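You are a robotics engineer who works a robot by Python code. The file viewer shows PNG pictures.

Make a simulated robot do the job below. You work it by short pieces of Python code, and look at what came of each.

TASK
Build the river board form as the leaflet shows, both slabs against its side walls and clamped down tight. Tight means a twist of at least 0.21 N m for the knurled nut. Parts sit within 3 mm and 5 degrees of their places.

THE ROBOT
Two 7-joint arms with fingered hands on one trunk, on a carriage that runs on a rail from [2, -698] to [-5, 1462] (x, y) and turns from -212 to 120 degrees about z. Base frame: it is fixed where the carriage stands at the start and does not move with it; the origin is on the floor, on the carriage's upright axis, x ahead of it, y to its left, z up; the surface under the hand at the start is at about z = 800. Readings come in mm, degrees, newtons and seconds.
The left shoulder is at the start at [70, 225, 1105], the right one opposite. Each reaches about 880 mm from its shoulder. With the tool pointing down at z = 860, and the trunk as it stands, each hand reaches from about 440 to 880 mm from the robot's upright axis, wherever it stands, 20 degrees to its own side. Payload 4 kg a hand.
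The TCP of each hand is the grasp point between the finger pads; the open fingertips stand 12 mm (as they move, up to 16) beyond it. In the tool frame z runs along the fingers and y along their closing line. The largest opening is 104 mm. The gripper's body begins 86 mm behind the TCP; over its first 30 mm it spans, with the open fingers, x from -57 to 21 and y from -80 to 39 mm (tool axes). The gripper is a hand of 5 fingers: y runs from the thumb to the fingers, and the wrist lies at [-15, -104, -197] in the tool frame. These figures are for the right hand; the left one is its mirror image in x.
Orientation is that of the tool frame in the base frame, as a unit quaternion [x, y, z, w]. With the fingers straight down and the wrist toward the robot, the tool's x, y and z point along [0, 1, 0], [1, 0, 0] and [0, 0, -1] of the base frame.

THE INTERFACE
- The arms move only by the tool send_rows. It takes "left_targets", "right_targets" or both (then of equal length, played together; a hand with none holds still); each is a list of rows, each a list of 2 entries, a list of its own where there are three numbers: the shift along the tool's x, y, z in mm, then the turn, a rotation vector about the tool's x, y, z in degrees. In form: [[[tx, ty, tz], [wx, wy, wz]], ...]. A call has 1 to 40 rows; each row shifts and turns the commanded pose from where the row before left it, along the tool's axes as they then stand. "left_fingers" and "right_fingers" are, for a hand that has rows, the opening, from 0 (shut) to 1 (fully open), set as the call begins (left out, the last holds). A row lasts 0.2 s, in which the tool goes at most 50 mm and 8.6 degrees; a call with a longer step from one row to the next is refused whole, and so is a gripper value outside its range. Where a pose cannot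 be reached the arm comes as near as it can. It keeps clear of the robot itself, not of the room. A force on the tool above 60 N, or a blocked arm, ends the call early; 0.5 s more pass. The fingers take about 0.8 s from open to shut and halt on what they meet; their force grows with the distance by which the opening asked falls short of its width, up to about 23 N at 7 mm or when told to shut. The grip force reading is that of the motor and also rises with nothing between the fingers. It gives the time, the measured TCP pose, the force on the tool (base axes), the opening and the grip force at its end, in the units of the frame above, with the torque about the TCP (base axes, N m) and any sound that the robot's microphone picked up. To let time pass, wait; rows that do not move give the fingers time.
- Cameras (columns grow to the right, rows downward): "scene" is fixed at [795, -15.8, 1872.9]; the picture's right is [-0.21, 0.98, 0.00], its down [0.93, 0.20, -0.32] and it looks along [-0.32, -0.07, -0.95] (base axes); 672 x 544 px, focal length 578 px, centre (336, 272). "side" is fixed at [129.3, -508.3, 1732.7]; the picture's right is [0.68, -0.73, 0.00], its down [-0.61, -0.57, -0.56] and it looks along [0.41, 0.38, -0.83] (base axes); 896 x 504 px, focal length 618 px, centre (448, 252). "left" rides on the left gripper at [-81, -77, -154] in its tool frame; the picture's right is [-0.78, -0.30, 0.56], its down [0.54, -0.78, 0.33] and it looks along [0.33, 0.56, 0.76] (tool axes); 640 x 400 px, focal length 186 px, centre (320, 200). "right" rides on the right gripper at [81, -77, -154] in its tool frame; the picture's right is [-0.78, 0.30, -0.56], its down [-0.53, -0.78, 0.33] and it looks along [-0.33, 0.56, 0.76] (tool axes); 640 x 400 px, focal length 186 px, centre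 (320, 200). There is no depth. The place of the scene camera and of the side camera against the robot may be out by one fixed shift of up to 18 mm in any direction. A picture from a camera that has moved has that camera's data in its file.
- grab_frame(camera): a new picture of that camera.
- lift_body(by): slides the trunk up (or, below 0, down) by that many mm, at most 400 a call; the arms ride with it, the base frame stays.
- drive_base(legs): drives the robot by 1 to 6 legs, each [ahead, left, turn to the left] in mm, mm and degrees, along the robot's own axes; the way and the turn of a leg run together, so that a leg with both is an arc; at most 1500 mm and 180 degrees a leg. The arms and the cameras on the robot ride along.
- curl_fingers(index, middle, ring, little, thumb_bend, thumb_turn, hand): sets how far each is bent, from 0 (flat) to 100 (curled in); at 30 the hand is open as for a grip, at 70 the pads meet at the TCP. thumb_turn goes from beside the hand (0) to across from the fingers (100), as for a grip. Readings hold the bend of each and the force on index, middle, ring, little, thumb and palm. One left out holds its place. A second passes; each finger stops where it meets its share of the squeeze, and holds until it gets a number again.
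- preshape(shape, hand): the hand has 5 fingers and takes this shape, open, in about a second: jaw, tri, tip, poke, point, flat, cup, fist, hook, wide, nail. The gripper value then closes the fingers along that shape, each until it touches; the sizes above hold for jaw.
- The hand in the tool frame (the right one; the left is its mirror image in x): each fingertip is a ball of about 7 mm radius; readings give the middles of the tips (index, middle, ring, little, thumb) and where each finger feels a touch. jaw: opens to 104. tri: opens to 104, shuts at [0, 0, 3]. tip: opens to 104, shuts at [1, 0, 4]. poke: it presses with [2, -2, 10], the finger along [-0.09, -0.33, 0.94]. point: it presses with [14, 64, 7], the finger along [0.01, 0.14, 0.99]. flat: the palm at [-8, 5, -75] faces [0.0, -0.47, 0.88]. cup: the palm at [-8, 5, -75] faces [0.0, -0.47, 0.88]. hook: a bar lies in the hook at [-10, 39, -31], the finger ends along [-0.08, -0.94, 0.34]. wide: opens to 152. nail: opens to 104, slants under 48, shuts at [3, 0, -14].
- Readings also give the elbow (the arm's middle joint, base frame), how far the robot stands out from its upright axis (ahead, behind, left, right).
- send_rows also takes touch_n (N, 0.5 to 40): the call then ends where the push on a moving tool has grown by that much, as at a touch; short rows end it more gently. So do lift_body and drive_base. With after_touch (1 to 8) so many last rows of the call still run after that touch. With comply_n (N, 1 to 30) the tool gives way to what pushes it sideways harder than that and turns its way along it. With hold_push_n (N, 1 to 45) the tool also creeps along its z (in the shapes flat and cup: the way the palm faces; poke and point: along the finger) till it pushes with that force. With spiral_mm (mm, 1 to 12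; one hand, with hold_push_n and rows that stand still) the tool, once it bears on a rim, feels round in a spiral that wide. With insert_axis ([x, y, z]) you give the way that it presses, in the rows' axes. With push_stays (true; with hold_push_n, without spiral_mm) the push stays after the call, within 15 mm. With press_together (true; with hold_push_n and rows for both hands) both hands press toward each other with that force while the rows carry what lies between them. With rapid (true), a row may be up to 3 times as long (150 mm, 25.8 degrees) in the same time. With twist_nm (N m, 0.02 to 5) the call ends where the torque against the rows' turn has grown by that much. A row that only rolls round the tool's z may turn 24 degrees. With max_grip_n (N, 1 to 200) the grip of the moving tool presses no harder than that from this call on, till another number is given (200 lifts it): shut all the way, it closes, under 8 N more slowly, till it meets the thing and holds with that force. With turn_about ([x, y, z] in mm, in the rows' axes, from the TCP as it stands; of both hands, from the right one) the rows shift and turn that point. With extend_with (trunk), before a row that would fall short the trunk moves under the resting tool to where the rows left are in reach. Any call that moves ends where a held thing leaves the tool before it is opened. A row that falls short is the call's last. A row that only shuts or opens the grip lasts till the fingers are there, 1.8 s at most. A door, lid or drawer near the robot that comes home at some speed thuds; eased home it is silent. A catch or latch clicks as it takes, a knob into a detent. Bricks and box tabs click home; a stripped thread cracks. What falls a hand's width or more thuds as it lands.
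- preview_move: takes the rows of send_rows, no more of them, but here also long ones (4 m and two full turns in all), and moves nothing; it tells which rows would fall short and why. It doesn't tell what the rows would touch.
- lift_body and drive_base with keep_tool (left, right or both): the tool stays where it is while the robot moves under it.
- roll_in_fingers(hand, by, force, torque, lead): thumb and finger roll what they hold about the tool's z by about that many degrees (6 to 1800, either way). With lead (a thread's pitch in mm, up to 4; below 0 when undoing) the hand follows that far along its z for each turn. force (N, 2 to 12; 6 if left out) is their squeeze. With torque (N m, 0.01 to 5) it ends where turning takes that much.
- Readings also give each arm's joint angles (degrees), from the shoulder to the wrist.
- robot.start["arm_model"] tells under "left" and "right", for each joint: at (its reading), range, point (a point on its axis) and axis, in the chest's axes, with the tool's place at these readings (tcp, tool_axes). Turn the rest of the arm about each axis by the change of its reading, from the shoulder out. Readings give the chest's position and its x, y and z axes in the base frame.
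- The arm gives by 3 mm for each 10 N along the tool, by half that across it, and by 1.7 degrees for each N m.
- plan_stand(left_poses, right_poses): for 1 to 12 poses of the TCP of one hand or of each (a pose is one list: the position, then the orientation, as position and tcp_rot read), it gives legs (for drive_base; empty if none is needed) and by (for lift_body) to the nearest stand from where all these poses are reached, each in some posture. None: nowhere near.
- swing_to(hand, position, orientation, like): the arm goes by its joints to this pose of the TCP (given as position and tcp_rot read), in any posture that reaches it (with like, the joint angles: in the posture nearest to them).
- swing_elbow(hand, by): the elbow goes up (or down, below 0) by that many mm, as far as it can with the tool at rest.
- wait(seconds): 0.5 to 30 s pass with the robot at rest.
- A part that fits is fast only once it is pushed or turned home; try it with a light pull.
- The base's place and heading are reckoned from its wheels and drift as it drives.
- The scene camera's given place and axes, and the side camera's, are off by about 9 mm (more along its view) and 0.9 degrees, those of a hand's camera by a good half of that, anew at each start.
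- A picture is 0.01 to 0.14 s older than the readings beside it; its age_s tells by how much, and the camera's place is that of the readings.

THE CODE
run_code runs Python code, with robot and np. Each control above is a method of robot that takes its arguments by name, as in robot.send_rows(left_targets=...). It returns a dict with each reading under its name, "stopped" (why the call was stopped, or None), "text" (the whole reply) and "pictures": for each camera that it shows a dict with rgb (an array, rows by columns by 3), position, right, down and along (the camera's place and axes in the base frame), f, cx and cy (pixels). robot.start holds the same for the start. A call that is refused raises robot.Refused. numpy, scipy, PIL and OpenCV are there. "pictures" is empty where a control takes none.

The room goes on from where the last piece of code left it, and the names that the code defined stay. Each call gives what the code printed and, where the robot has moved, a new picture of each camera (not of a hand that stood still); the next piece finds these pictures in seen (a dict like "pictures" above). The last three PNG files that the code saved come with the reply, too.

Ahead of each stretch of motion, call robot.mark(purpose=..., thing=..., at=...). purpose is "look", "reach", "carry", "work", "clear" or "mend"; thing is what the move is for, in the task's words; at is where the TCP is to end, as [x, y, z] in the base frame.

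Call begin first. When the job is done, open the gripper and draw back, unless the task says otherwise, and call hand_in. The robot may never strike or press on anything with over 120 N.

Request:
begin()

```text
The code runs in /workdir/runs/start0.
time_s: 0.0
left_position: [638.6, 3.5, 1157.7]
left_tcp_rot: [0.706, 0.708, 0.0, 0.0]
left_force: [0.4, -0.2, 0.7]
left_wrist_torque: [-0.04, 0.02, -0.02]
left_width: 103.5
left_finger_force: 0.0
left_shape: jaw
left_bend: [30.0, 30.0, 30.0, 30.0, 30.0, 97.0]
left_finger forces: [0.0, 0.0, 0.0, 0.0, 0.0, 0.0]
left_fingertips: [[-5.8, 58.0, 2.0], [10.8, 59.5, 4.2], [27.9, 59.8, -0.1], [43.2, 57.3, -18.9], [0.2, -58.9, 2.2]]
left_joint angles: [100.1, 7.0, -58.0, 69.2, 54.0, -103.8, 50.0]
left_elbow: [401.0, 250.0, 1176.2]
right_position: [468.3, -413.5, 1113.2]
right_tcp_rot: [0.707, 0.707, 0.001, -0.001]
right_force: [0.5, -0.5, 0.4]
right_wrist_torque: [-0.02, 0.0, 0.04]
right_width: 103.6
right_finger_force: 0.0
right_shape: jaw
right_bend: [30.0, 30.0, 30.0, 30.0, 30.0, 97.0]
right_finger forces: [0.0, 0.1, 0.0, 0.0, 0.0, 0.0]
right_fingertips: [[6.2, 57.7, 3.3], [-10.8, 59.0, 4.0], [-28.5, 59.7, 0.1], [-42.7, 57.0, -19.4], [0.0, -59.1, 3.0]]
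right_joint angles: [63.3, 69.6, -15.6, 109.8, 76.3, -107.1, 25.1]
right_elbow: [189.1, -543.0, 1068.5]
trunk travel left (down, up): [-600.0, 340.0]
robot x, y, heading: [-2.1, -0.1, 0.1]
stands out: [715.0, 228.0, 1682.0, 919.0]
chest position: [1.0, 0.1, 1104.7]
chest axes: [[1.0, 0.0, 0.0], [0.0, 1.0, 0.0], [0.0, 0.0, 1.0]]
at 0 s; pictures: scene, right, left, side
```

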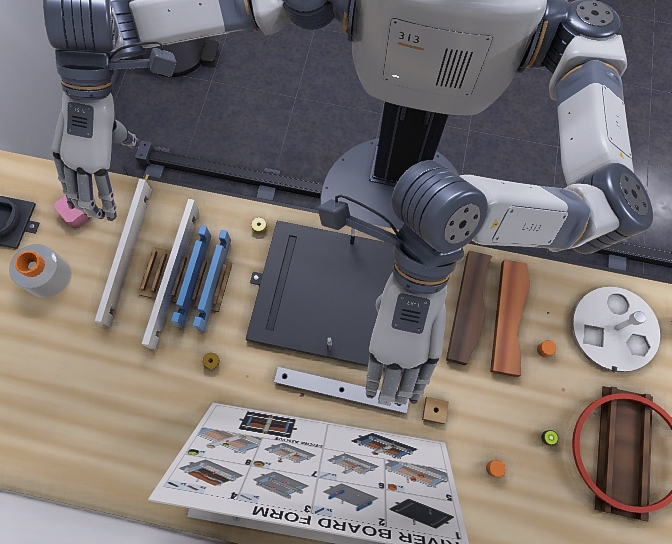

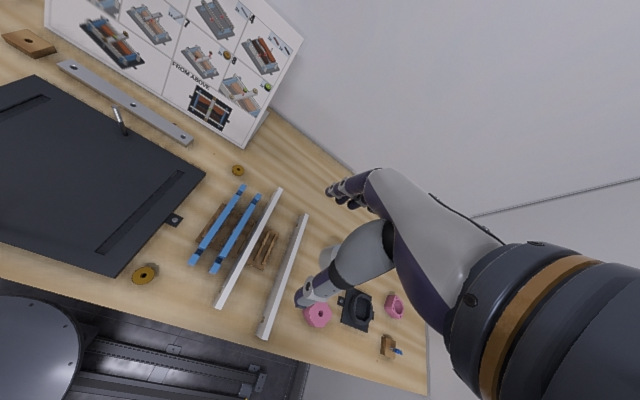

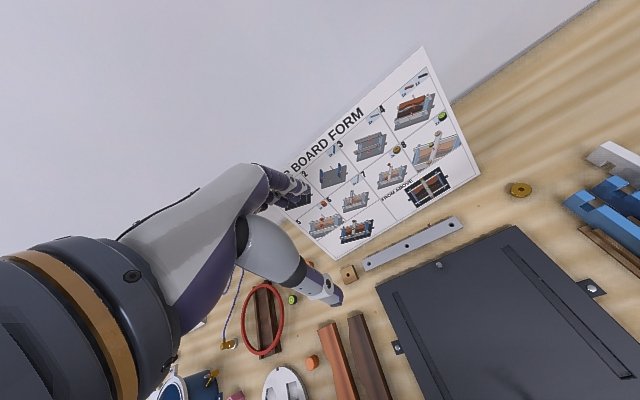

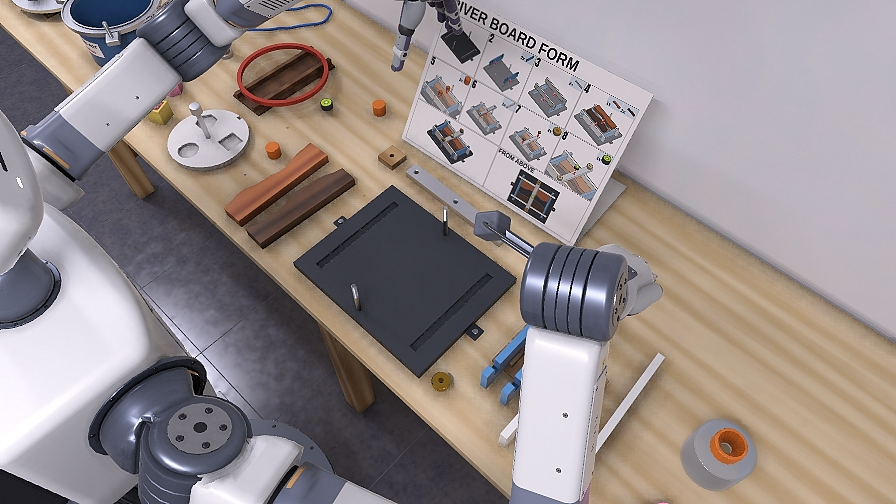

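```python
from PIL import Image
import cv2
print(robot.start.keys())
P0=robot.start['pictures']
for k,v in P0.items():
    print(k,{a:b for a,b in v.items() if a!='rgb'})
    Image.fromarray(v['rgb']).save(f'start_{k}.png')
def crop(pic,box,s,name,rot=0):
    im=Image.fromarray(pic['rgb'] if isinstance(pic,dict) else pic).crop(box)
    im=im.resize((int(im.width*s),int(im.height*s)),Image.LANCZOS)
    if rot: im=im.rotate(rot,expand=True)
    im.save(name)
crop(P0['side'],(390,0,670,250),5,'a.png')
crop(P0['scene'],(140,390,480,544),4,'b.png',180)
crop(P0['left'],(270,40,490,270),5,'c.png')
print(robot.start['arm_model'])
```

```text
dict_keys(['stopped', 'text', 'time_s', 'left_position', 'left_tcp_rot', 'left_force', 'left_wrist_torque', 'left_width', 'left_finger_force', 'left_shape', 'left_bend', 'left_finger forces', 'left_fingertips', 'left_joint angles', 'left_elbow', 'right_position', 'right_tcp_rot', 'right_force', 'right_wrist_torque', 'right_width', 'right_finger_force', 'right_shape', 'right_bend', 'right_finger forces', 'right_fingertips', 'right_joint angles', 'right_elbow', 'trunk travel left (down, up)', 'robot x, y, heading', 'stands out', 'chest position', 'chest axes', 'pictures', 'arm_model'])
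scene {'position': array([ 795. ,  -15.8, 1872.9]), 'right': array([-0.21  ,  0.9777,  0.    ]), 'down': array([ 0.9252,  0.1987, -0.3233]), 'along': array([-0.3161, -0.0679, -0.9463]), 'f': 578.0, 'cx': 336.0, 'cy': 272.0, 'age_s': 0.067}
right {'position': array([ 390.9, -332. , 1267.9]), 'right': array([ 0.2956, -0.7763,  0.5567]), 'down': array([-0.7775, -0.5341, -0.3319]), 'along': array([ 0.5551, -0.3348, -0.7615]), 'f': 186.2, 'cx': 320.0, 'cy': 200.0, 'age_s': 0.045}
left {'position': array([ 563.2,  -77.6, 1312.2]), 'right': array([-0.2954, -0.7772, -0.5556]), 'down': array([-0.7773,  0.5337, -0.3333]), 'along': array([ 0.5555,  0.3333, -0.7618]), 'f': 186.2, 'cx': 320.0, 'cy': 200.0, 'age_s': 0.047}
side {'position': array([ 129.3, -508.3, 1732.7]), 'right': array([ 0.6834, -0.73  ,  0.    ]), 'down': array([-0.6069, -0.5681, -0.5558]), 'along': array([ 0.4058,  0.3799, -0.8313]), 'f': 618.1, 'cx': 448.0, 'cy': 252.0, 'age_s': 0.092}
{'left': {'at': [100.06, 6.96, -57.99, 69.2, 53.96, -103.84, 50.05], 'range': [[-66.0, 170.0], [-23.0, 147.0], [-147.0, 147.0], [2.0, 144.0], [-164.0, 164.0], [-115.0, 115.0], [-172.0, 172.0]], 'point': [[70.0, 155.0, 0.0], [70.0, 225.0, 0.0], [169.7, 237.3, 17.7], [402.4, 249.3, 69.8], [457.0, 181.4, 127.2], [534.3, 19.6, 250.4], [567.4, 19.6, 206.5]], 'axis': [[0.0, -1.0, 0.0], [-0.1748, 0.0, 0.9846], [-0.9774, -0.1212, -0.1735], [0.2114, -0.5262, -0.8237], [-0.3551, 0.7438, -0.5663], [-0.6119, -0.6429, -0.4607], [-0.6013, -0.0003, 0.799]], 'slides': [False, False, False, False, False, False, False], 'tcp': [638.6, 4.6, 53.1], 'tool_axes': [[-0.0009, 1.0, -0.0003], [1.0, 0.0009, -0.0007], [-0.0007, -0.0003, -1.0]]}, 'right': {'at': [63.25, 69.62, -15.63, 109.82, 76.32, -107.06, 25.14], 'range': [[-66.0, 170.0], [-23.0, 147.0], [-147.0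, 147.0], [2.0, 144.0], [-164.0, 164.0], [-115.0, 115.0], [-172.0, 172.0]], 'point': [[70.0, -155.0, 0.0], [70.0, -225.0, 0.0], [101.7, -320.6, -16.0], [188.9, -541.9, -38.4], [251.9, -517.3, 41.1], [363.8, -428.9, 205.4], [396.9, -428.9, 161.5]], 'axis': [[0.0, -1.0, 0.0], [-0.4501, 0.0, -0.893], [0.3109, -0.9374, -0.1567], [-0.6849, -0.3353, 0.6469], [0.5145, 0.4062, 0.7552], [0.3394, -0.9052, 0.2557], [0.6018, 0.0001, -0.7986]], 'slides': [False, False, False, False, False, False, False], 'tcp': [468.3, -413.9, 8.2], 'tool_axes': [[0.0, 1.0, 0.0001], [1.0, 0.0, 0.0], [0.0, 0.0001, -1.0]]}}
at 0 s; pictures: a.png, b.png, c.png
```

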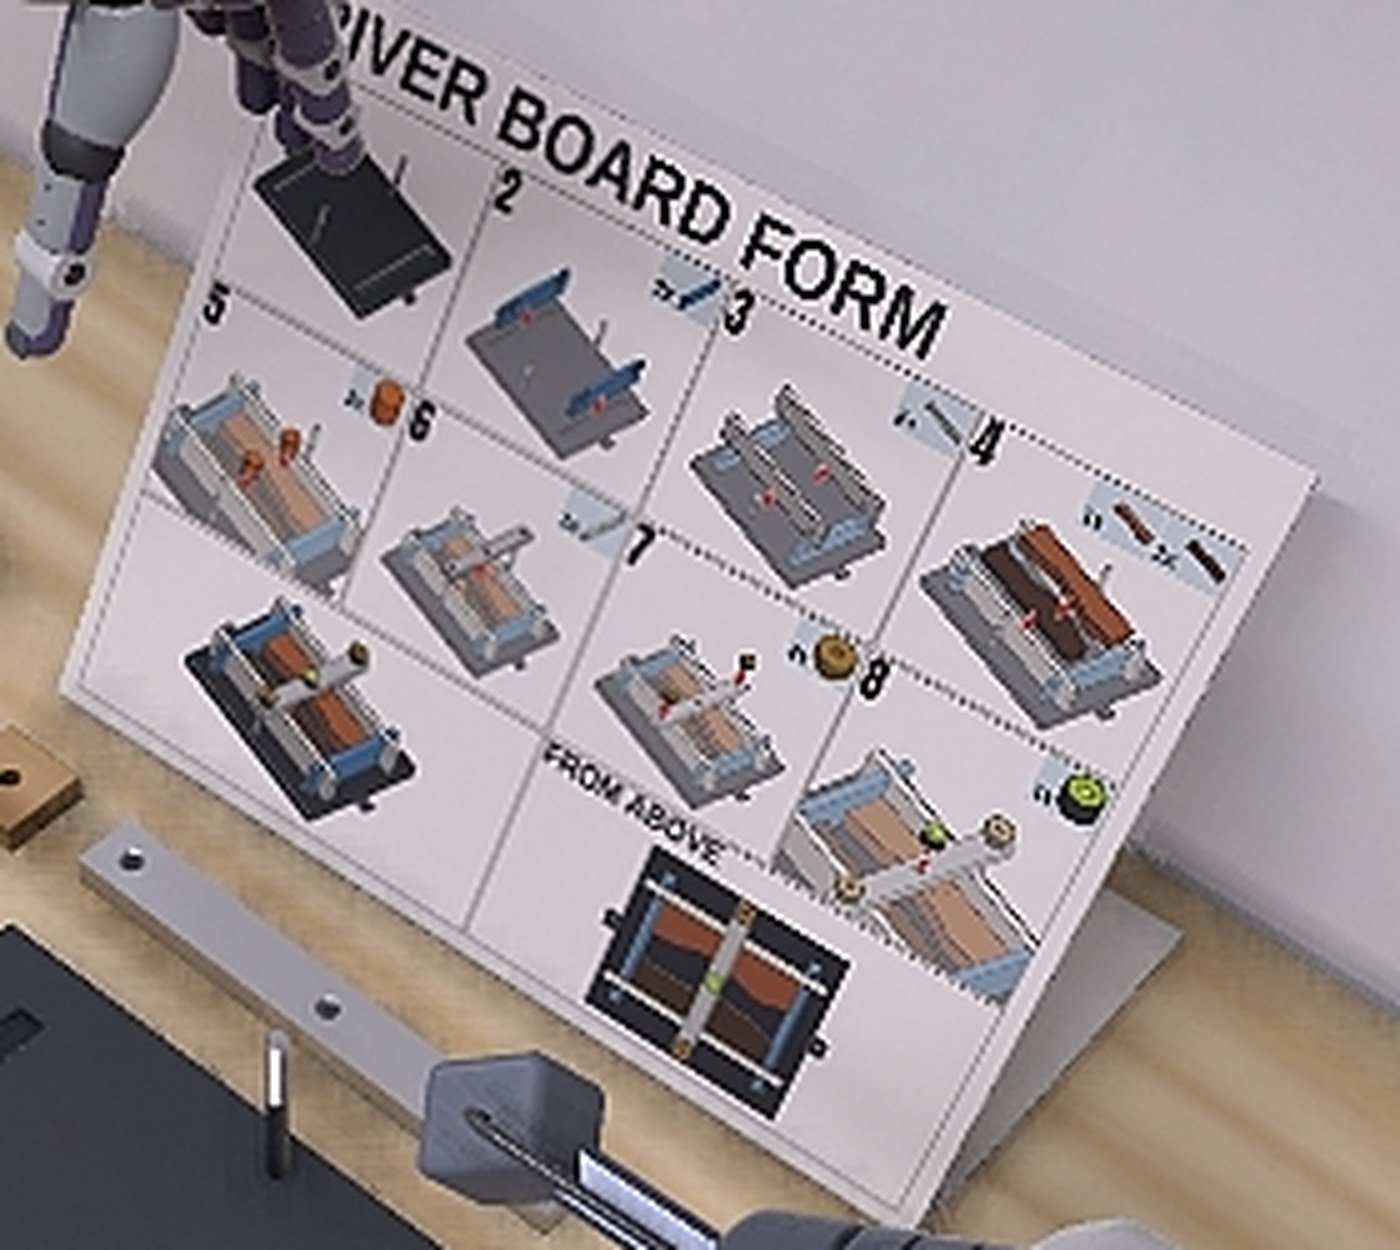

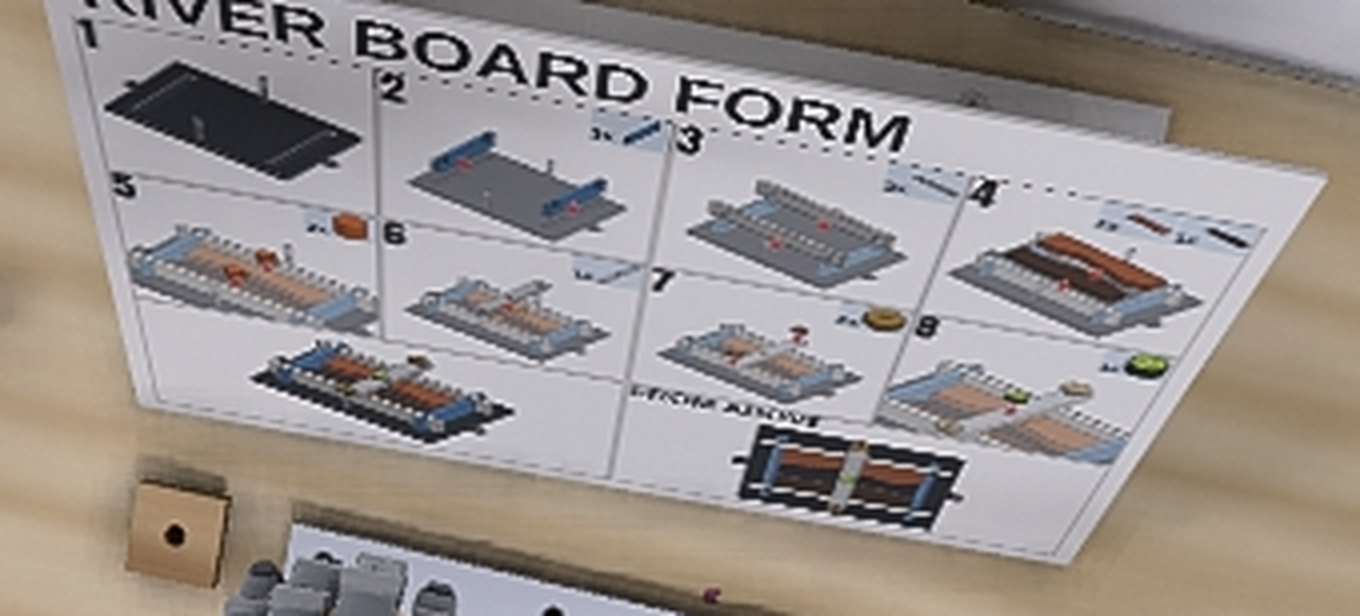

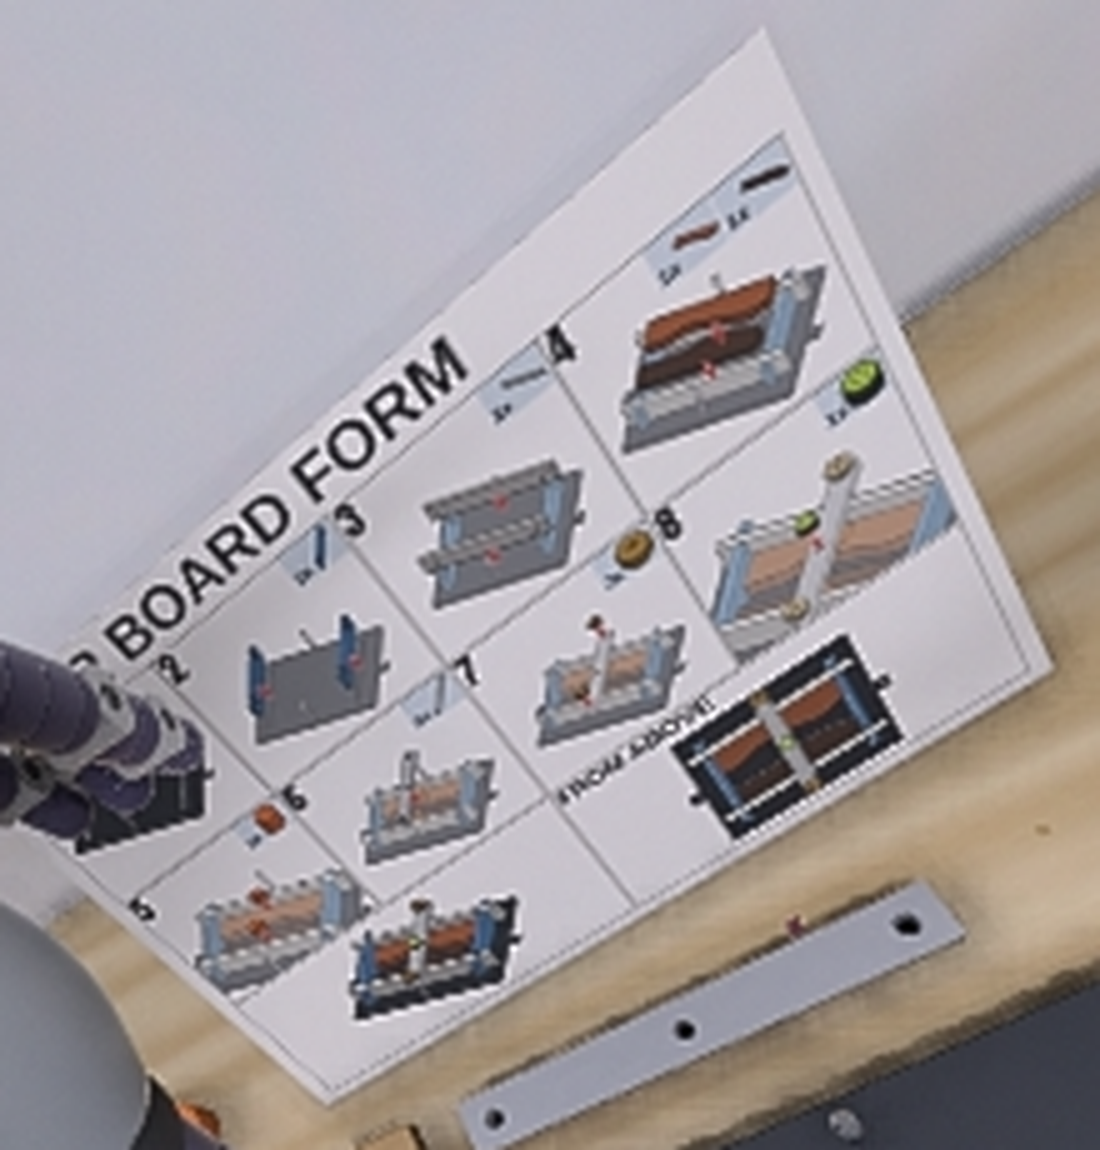

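```python
def avg(cam,n=6):
    ps=[robot.grab_frame(camera=cam)['pictures'][cam] for i in range(n)]
    p=dict(ps[-1]); p['rgb']=np.mean([q['rgb'].astype(float) for q in ps],0).round().astype(np.uint8); return p
A={c:avg(c,4) for c in ['scene','side','left','right']}
src=np.float32([[390+262/5,-100/5*0+0],[390+1318/5,475/5],[390+915/5,1228/5],[390+60/5,695/5]])
# use inner frame corners: TL(approx), TR, BR, BL
src=np.float32([[390+278/5,75/5],[390+1248/5,550/5],[390+900/5,1207/5],[390+78/5,688/5]])
dst=np.float32([[0,0],[1600,0],[1600,1200],[0,1200]])
H=cv2.getPerspectiveTransform(src,dst)
Image.fromarray(cv2.warpPerspective(A['side']['rgb'],H,(1600,1200),flags=cv2.INTER_CUBIC)).save('a.png')
crop(A['scene'],(80,160,300,390),5,'b.png')
crop(A['scene'],(400,230,600,490),5,'c.png')
```

```text
at 0 s; pictures: a.png, b.png, c.png
```

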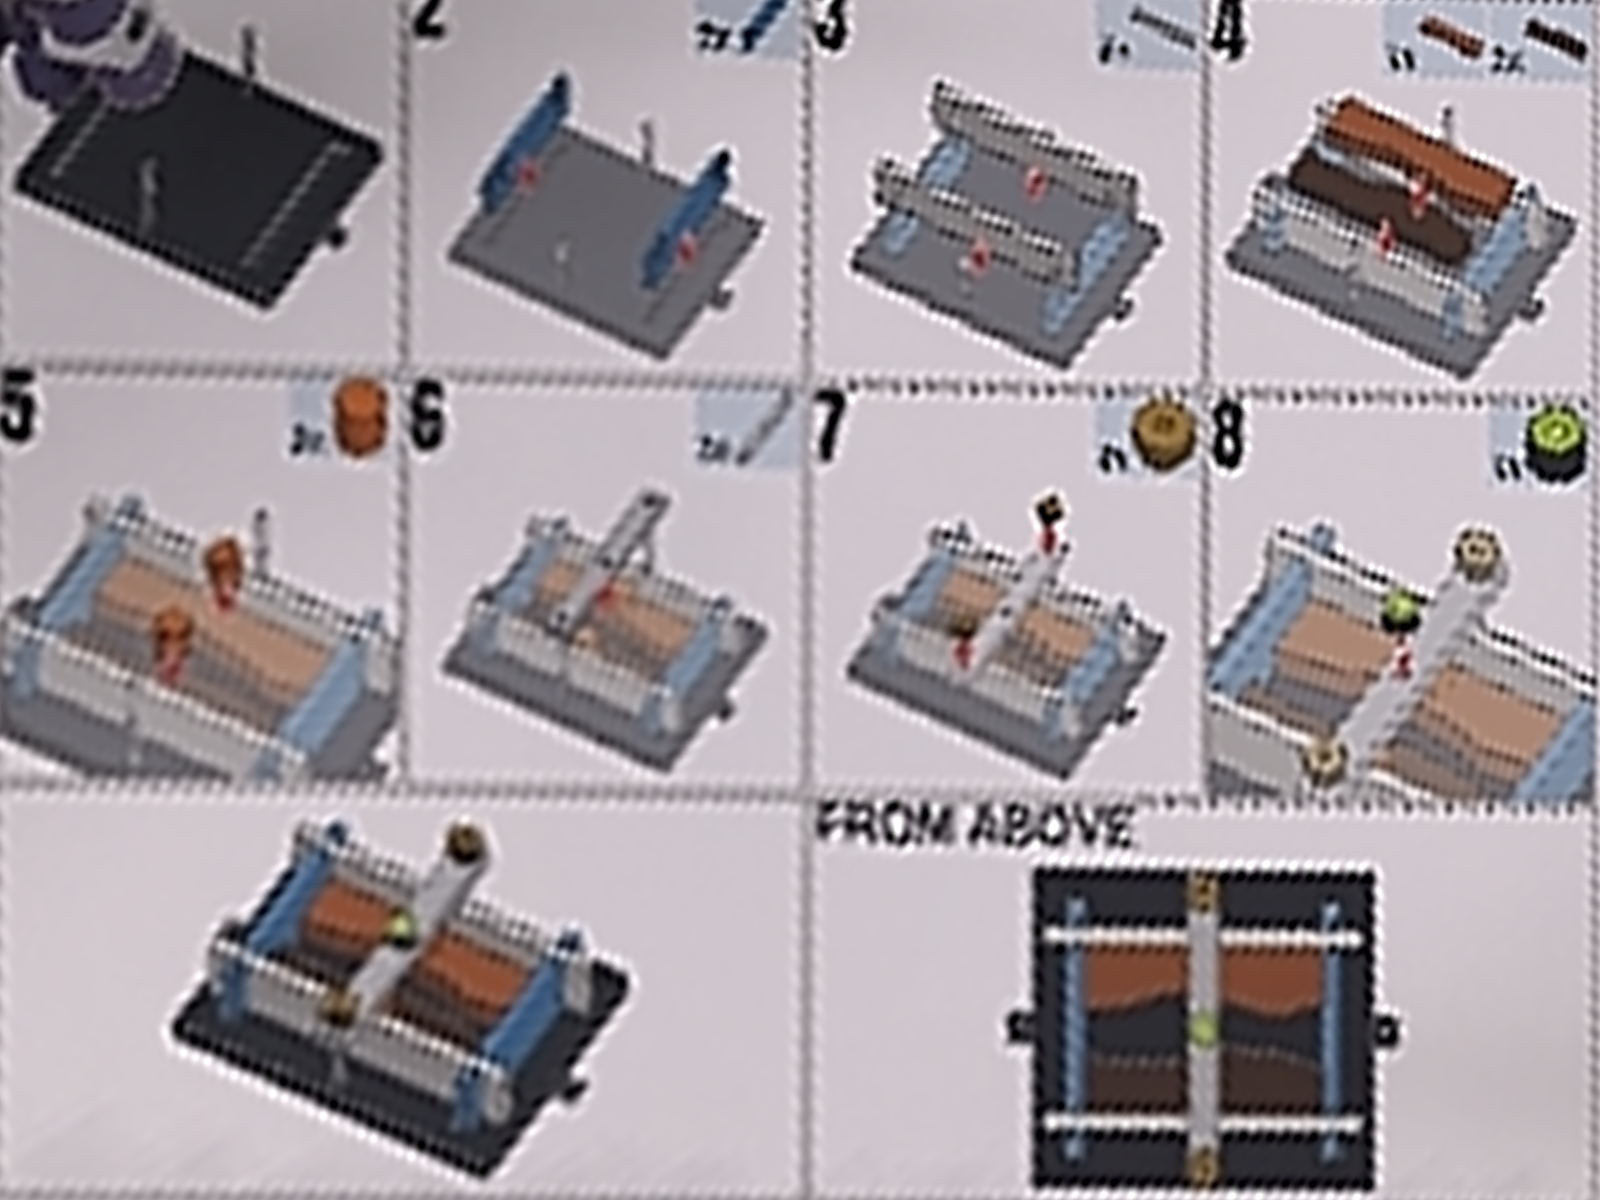

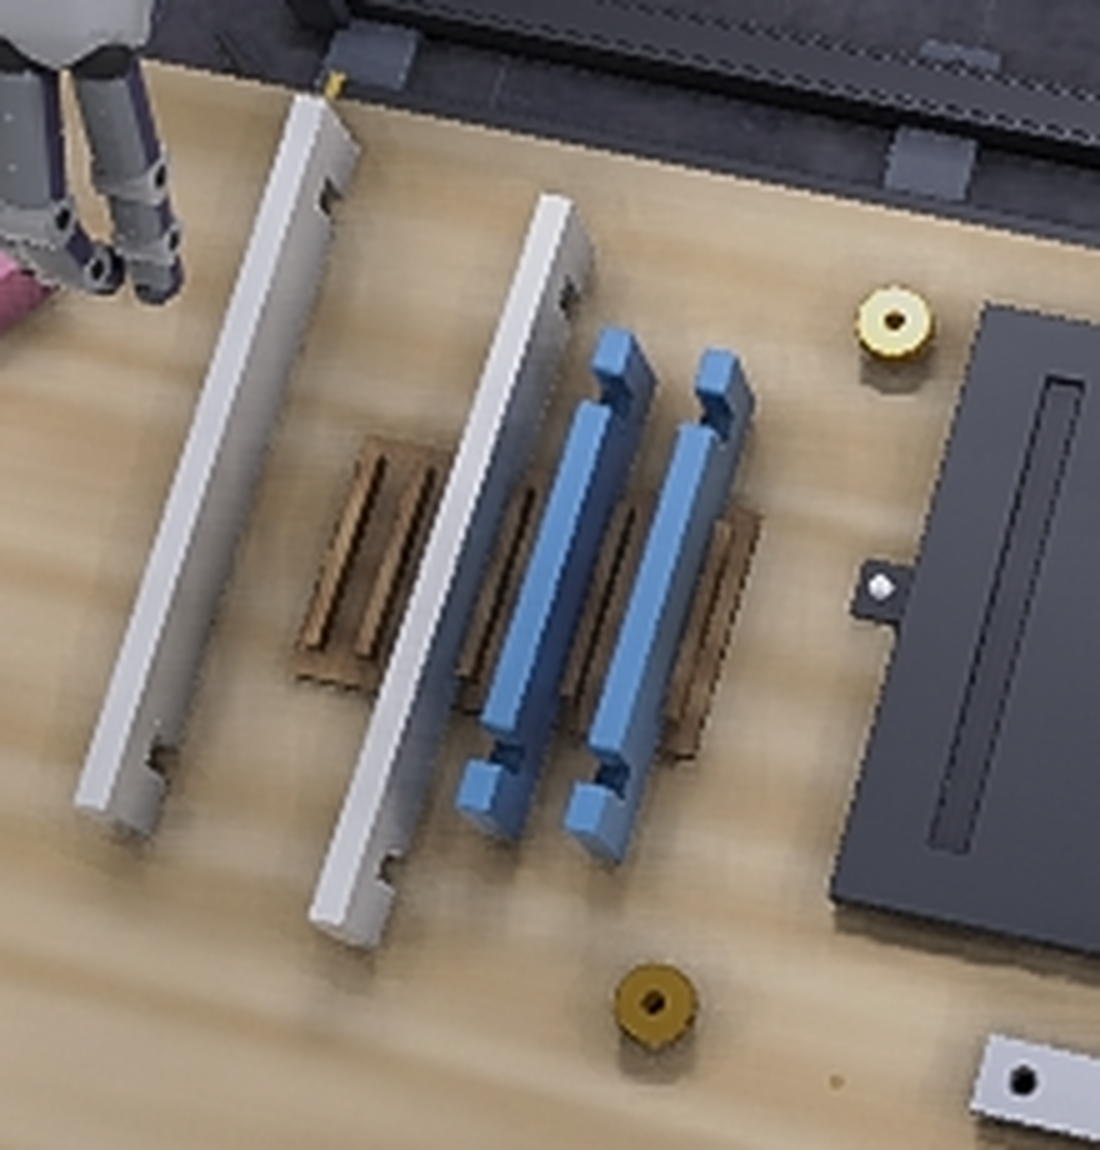

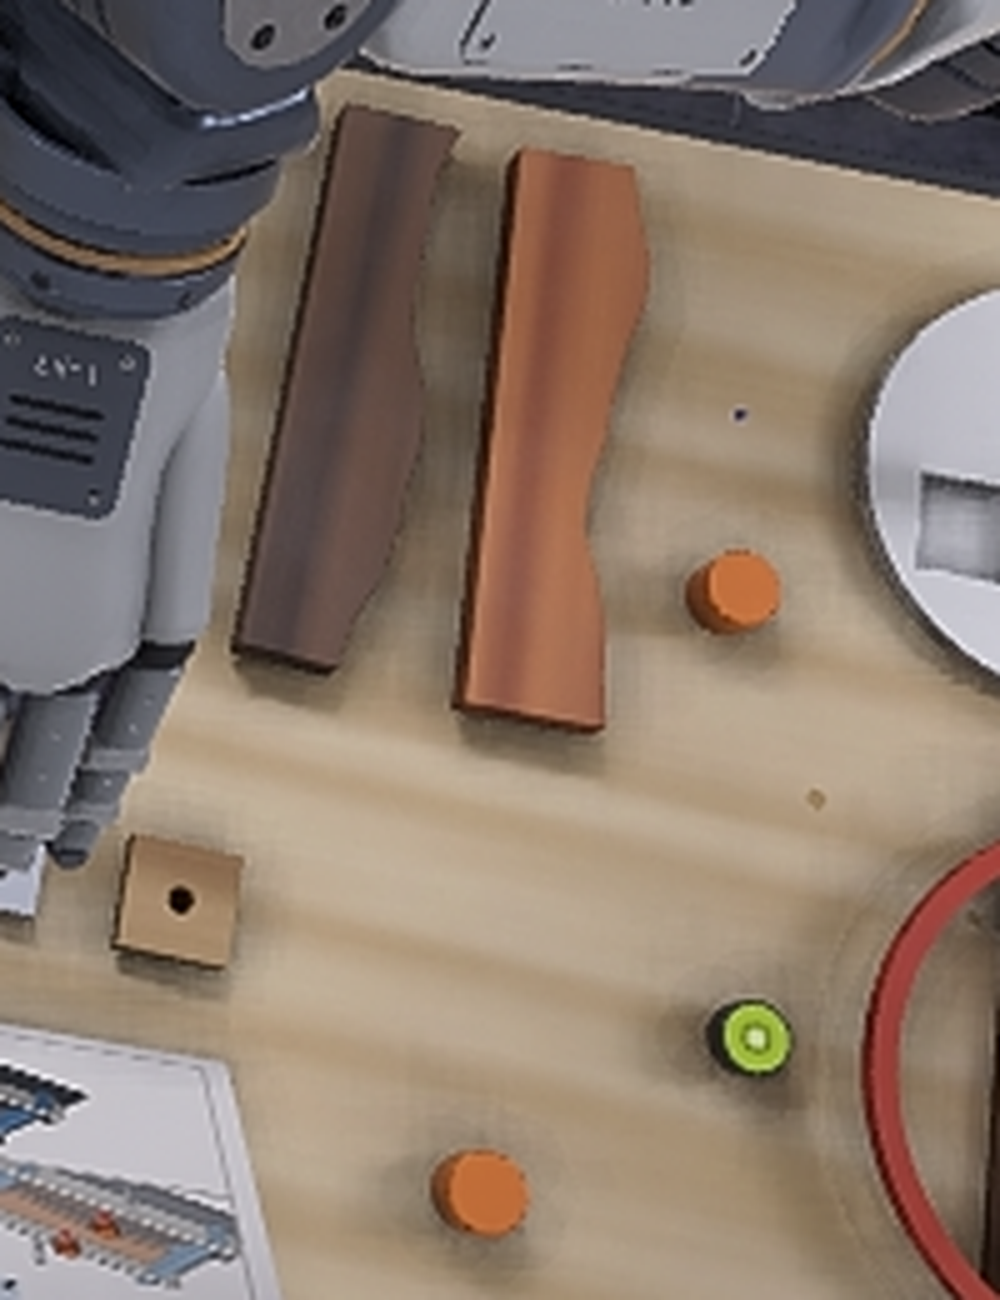

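```python
from scipy.spatial.transform import Rotation as Rot
from scipy.optimize import least_squares
from PIL import ImageDraw
np.set_printoptions(precision=2,suppress=True,linewidth=160)
def proj(p,X):
    X=np.atleast_2d(np.array(X,float))-p['position']
    z=X@p['along']; return np.stack([p['cx']+p['f']*(X@p['right'])/z,p['cy']+p['f']*(X@p['down'])/z],1)
def ray(p,u,v):
    d=np.array(p['along'])+(u-p['cx'])/p['f']*np.array(p['right'])+(v-p['cy'])/p['f']*np.array(p['down']); return d/np.linalg.norm(d)
def onz(p,u,v,z):
    d=ray(p,u,v); return p['position']+d*(z-p['position'][2])/d[2]
def tri(obs):
    M=np.zeros((3,3));b=np.zeros(3)
    for p,u,v in obs:
        d=ray(p,u,v);Q=np.eye(3)-np.outer(d,d);M+=Q;b+=Q@p['position']
    X=np.linalg.solve(M,b); return X,[ (proj(p,X)[0]-[u,v]).round(1) for p,u,v in obs]
def ortho(p,z,x0,x1,y0,y1,s,name=None,grid=50):
    # picture: up=+x, left=+y
    W=int((y1-y0)*s);Hh=int((x1-x0)*s)
    ys=y1-(np.arange(W)+.5)/s; xs=x1-(np.arange(Hh)+.5)/s
    Y,X=np.meshgrid(ys,xs); uv=proj(p,np.stack([X.ravel(),Y.ravel(),np.full(X.size,z)],1)).astype(np.float32)-0.5
    im=cv2.remap(p['rgb'],uv[:,0].reshape(Hh,W),uv[:,1].reshape(Hh,W),cv2.INTER_CUBIC)
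    im=Image.fromarray(im);d=ImageDraw.Draw(im,'RGBA')
    if grid:
        for x in np.arange(np.ceil(x0/grid)*grid,x1,grid):
            d.line([(0,(x1-x)*s),(W,(x1-x)*s)],fill=(0,255,255,70));d.text((2,(x1-x)*s),f'{x:.0f}',fill=(255,0,0))
        for y in np.arange(np.ceil(y0/grid)*grid,y1,grid):
            d.line([((y1-y)*s,0),((y1-y)*s,Hh)],fill=(0,255,255,70));d.text(((y1-y)*s+2,2),f'{y:.0f}',fill=(255,0,0))
    if name: im.save(name)
    return im
ortho(A['scene'],800,250,850,-550,500,1.5,'a.png')
ortho(A['side'],800,250,850,-550,500,1.5,'b.png')
crop(A['right'],(100,140,360,360),5,'c.png')
```

```text
at 0 s; pictures: a.png, b.png, c.png
```

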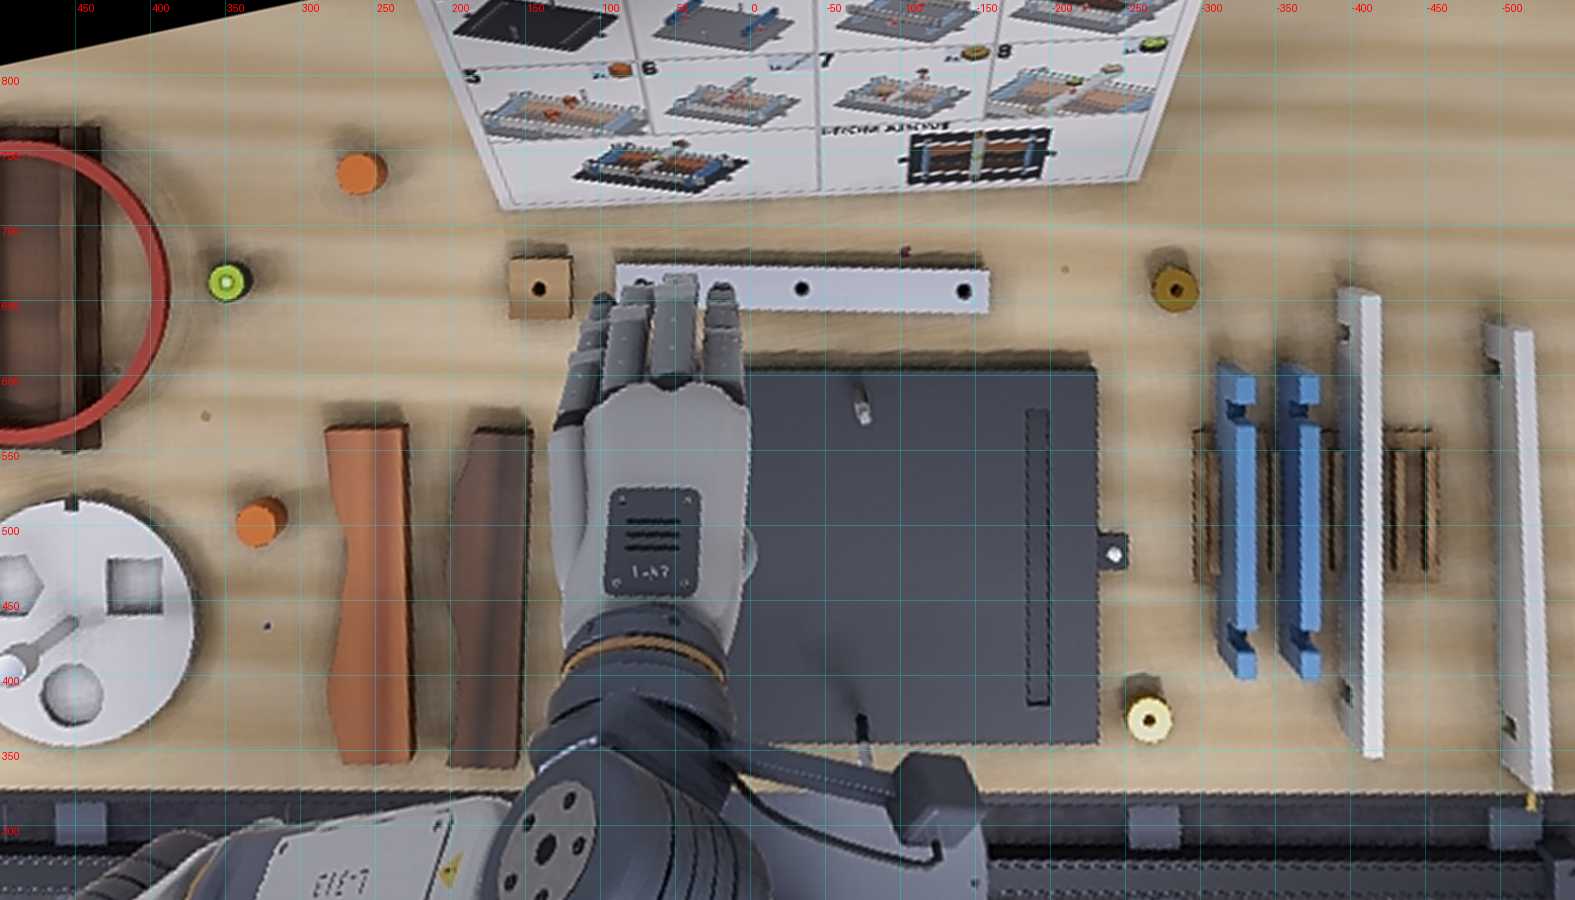

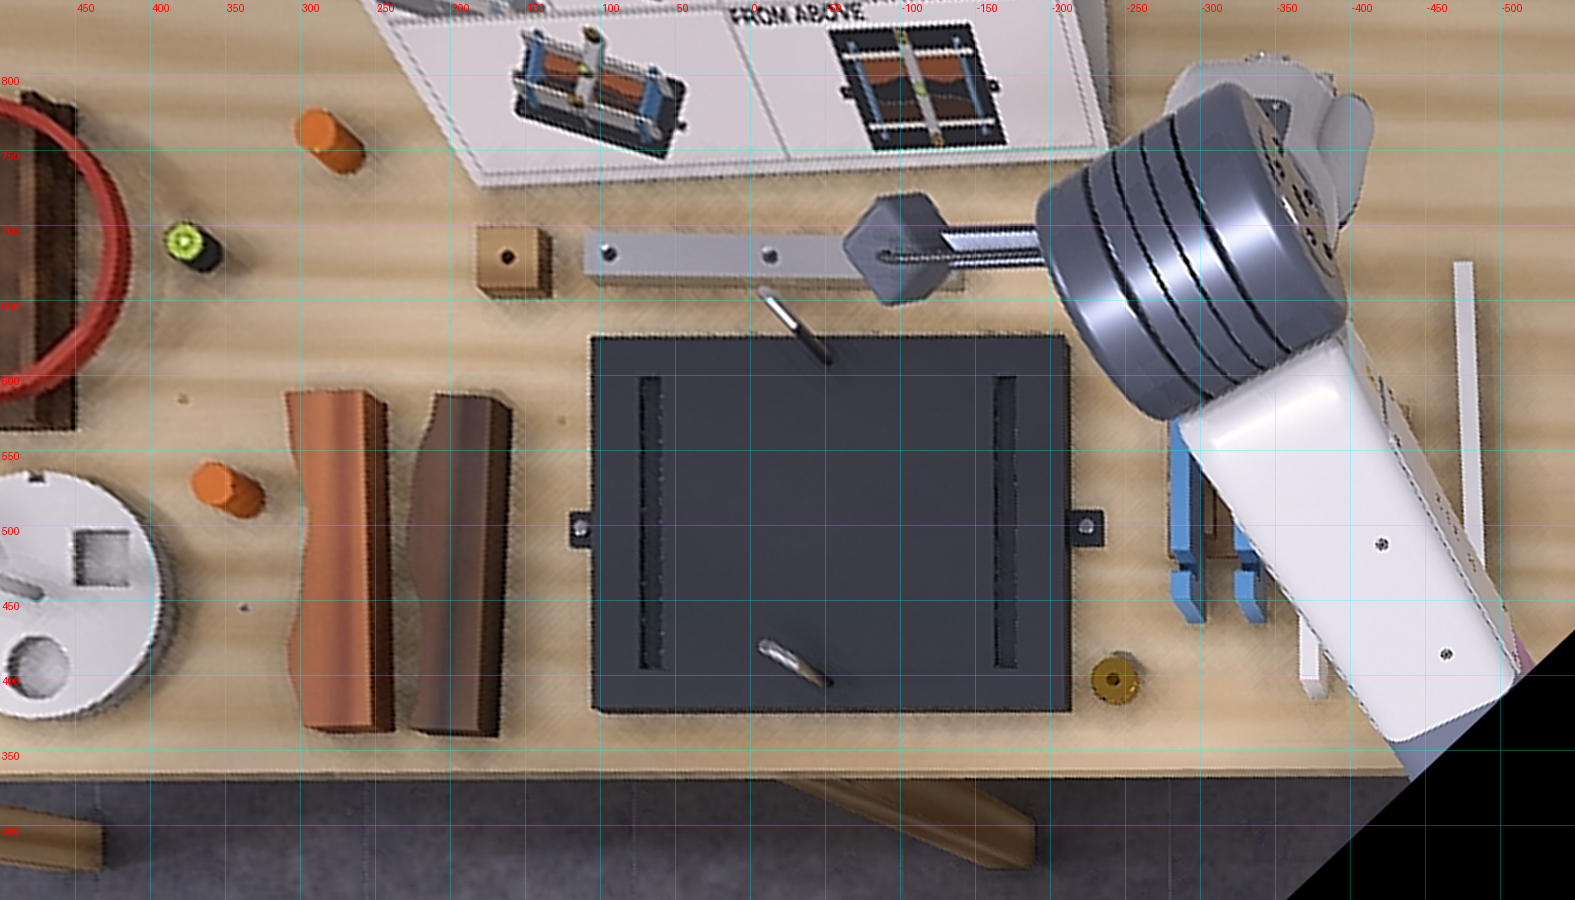

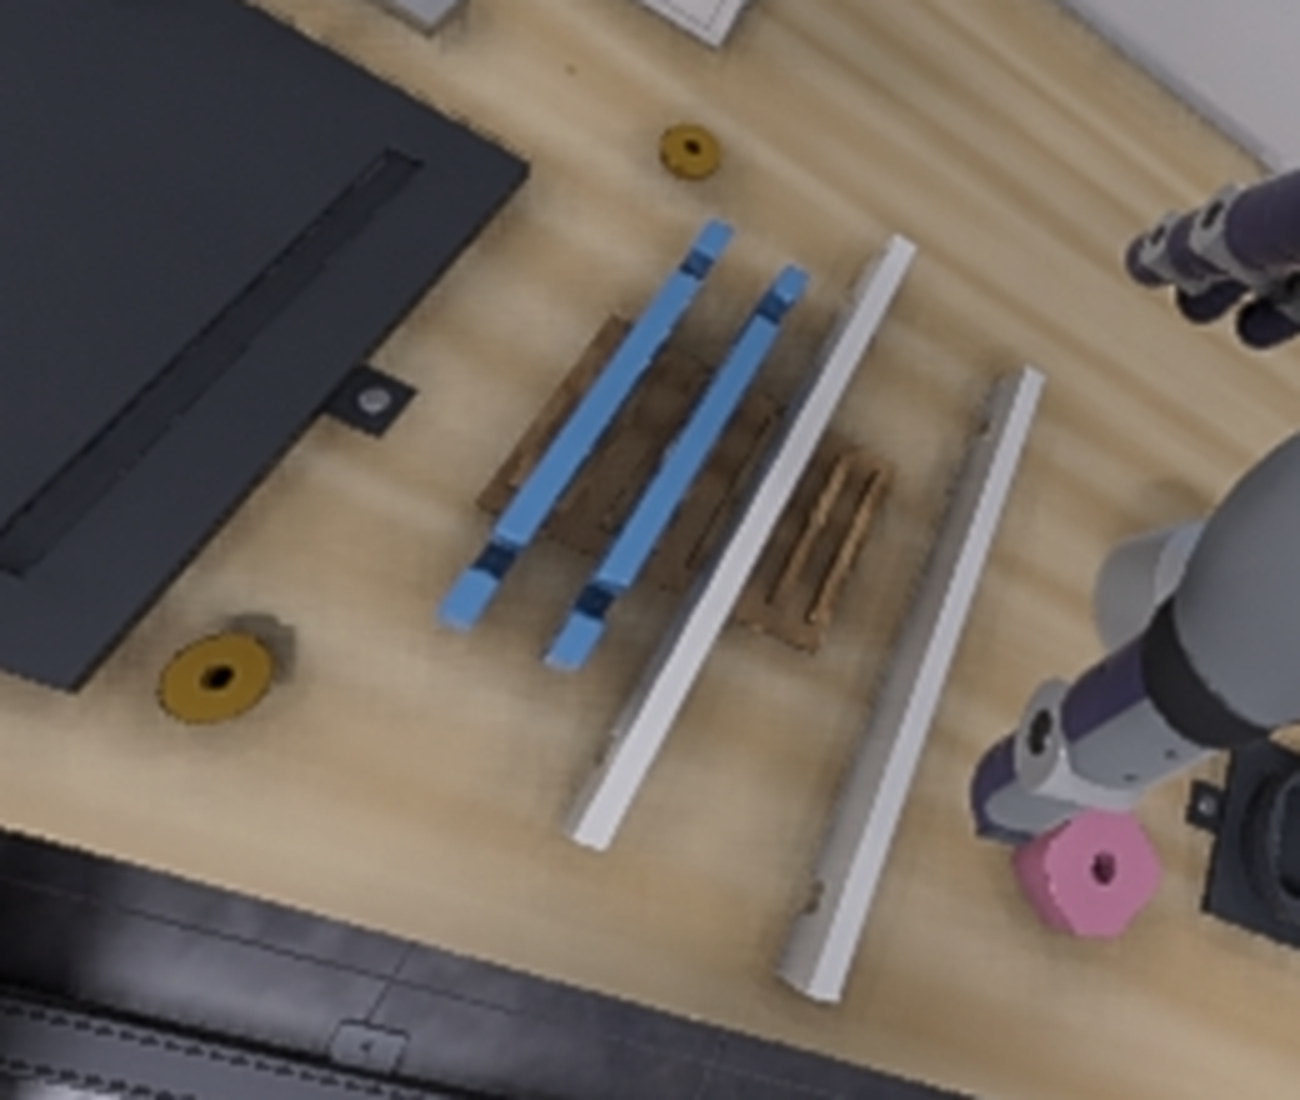

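```python
def zoom(pic,box,s,name=None,step=10,gamma=1.0,pts=None,lines=None):
    a=pic['rgb']
    if gamma!=1: a=(255*(a/255.)**gamma).astype(np.uint8)
    im=Image.fromarray(a).crop(box); im=im.resize((int(im.width*s),int(im.height*s)),Image.BICUBIC)
    d=ImageDraw.Draw(im,'RGBA')
    if step:
        for u in range(int(np.ceil(box[0]/step)*step),box[2],step):
            d.line([((u-box[0])*s,0),((u-box[0])*s,6)],fill=(255,0,0)); d.text(((u-box[0])*s+2,6),str(u),fill=(255,0,0))
        for v in range(int(np.ceil(box[1]/step)*step),box[3],step):
            d.line([(0,(v-box[1])*s),(6,(v-box[1])*s)],fill=(255,0,0)); d.text((8,(v-box[1])*s-5),str(v),fill=(255,0,0))
    if pts is not None:
        for u,v in pts:
            x,y=(u-box[0])*s,(v-box[1])*s; d.line([(x-4,y),(x+4,y)],fill=(255,0,255));d.line([(x,y-4),(x,y+4)],fill=(255,0,255))
    if lines is not None:
        for L in lines:
            d.line([((u-box[0])*s,(v-box[1])*s) for u,v in L],fill=(0,255,0,200))
    if name: im.save(name)
    return im
zoom(A['side'],(280,130,540,400),5,'a.png',gamma=0.6)
zoom(A['left'],(340,170,640,400),5,'b.png',gamma=0.6)
zoom(A['right'],(0,20,260,300),5,'c.png',gamma=0.6)
```

```text
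at 0 s; pictures: a.png, b.png, c.png
```

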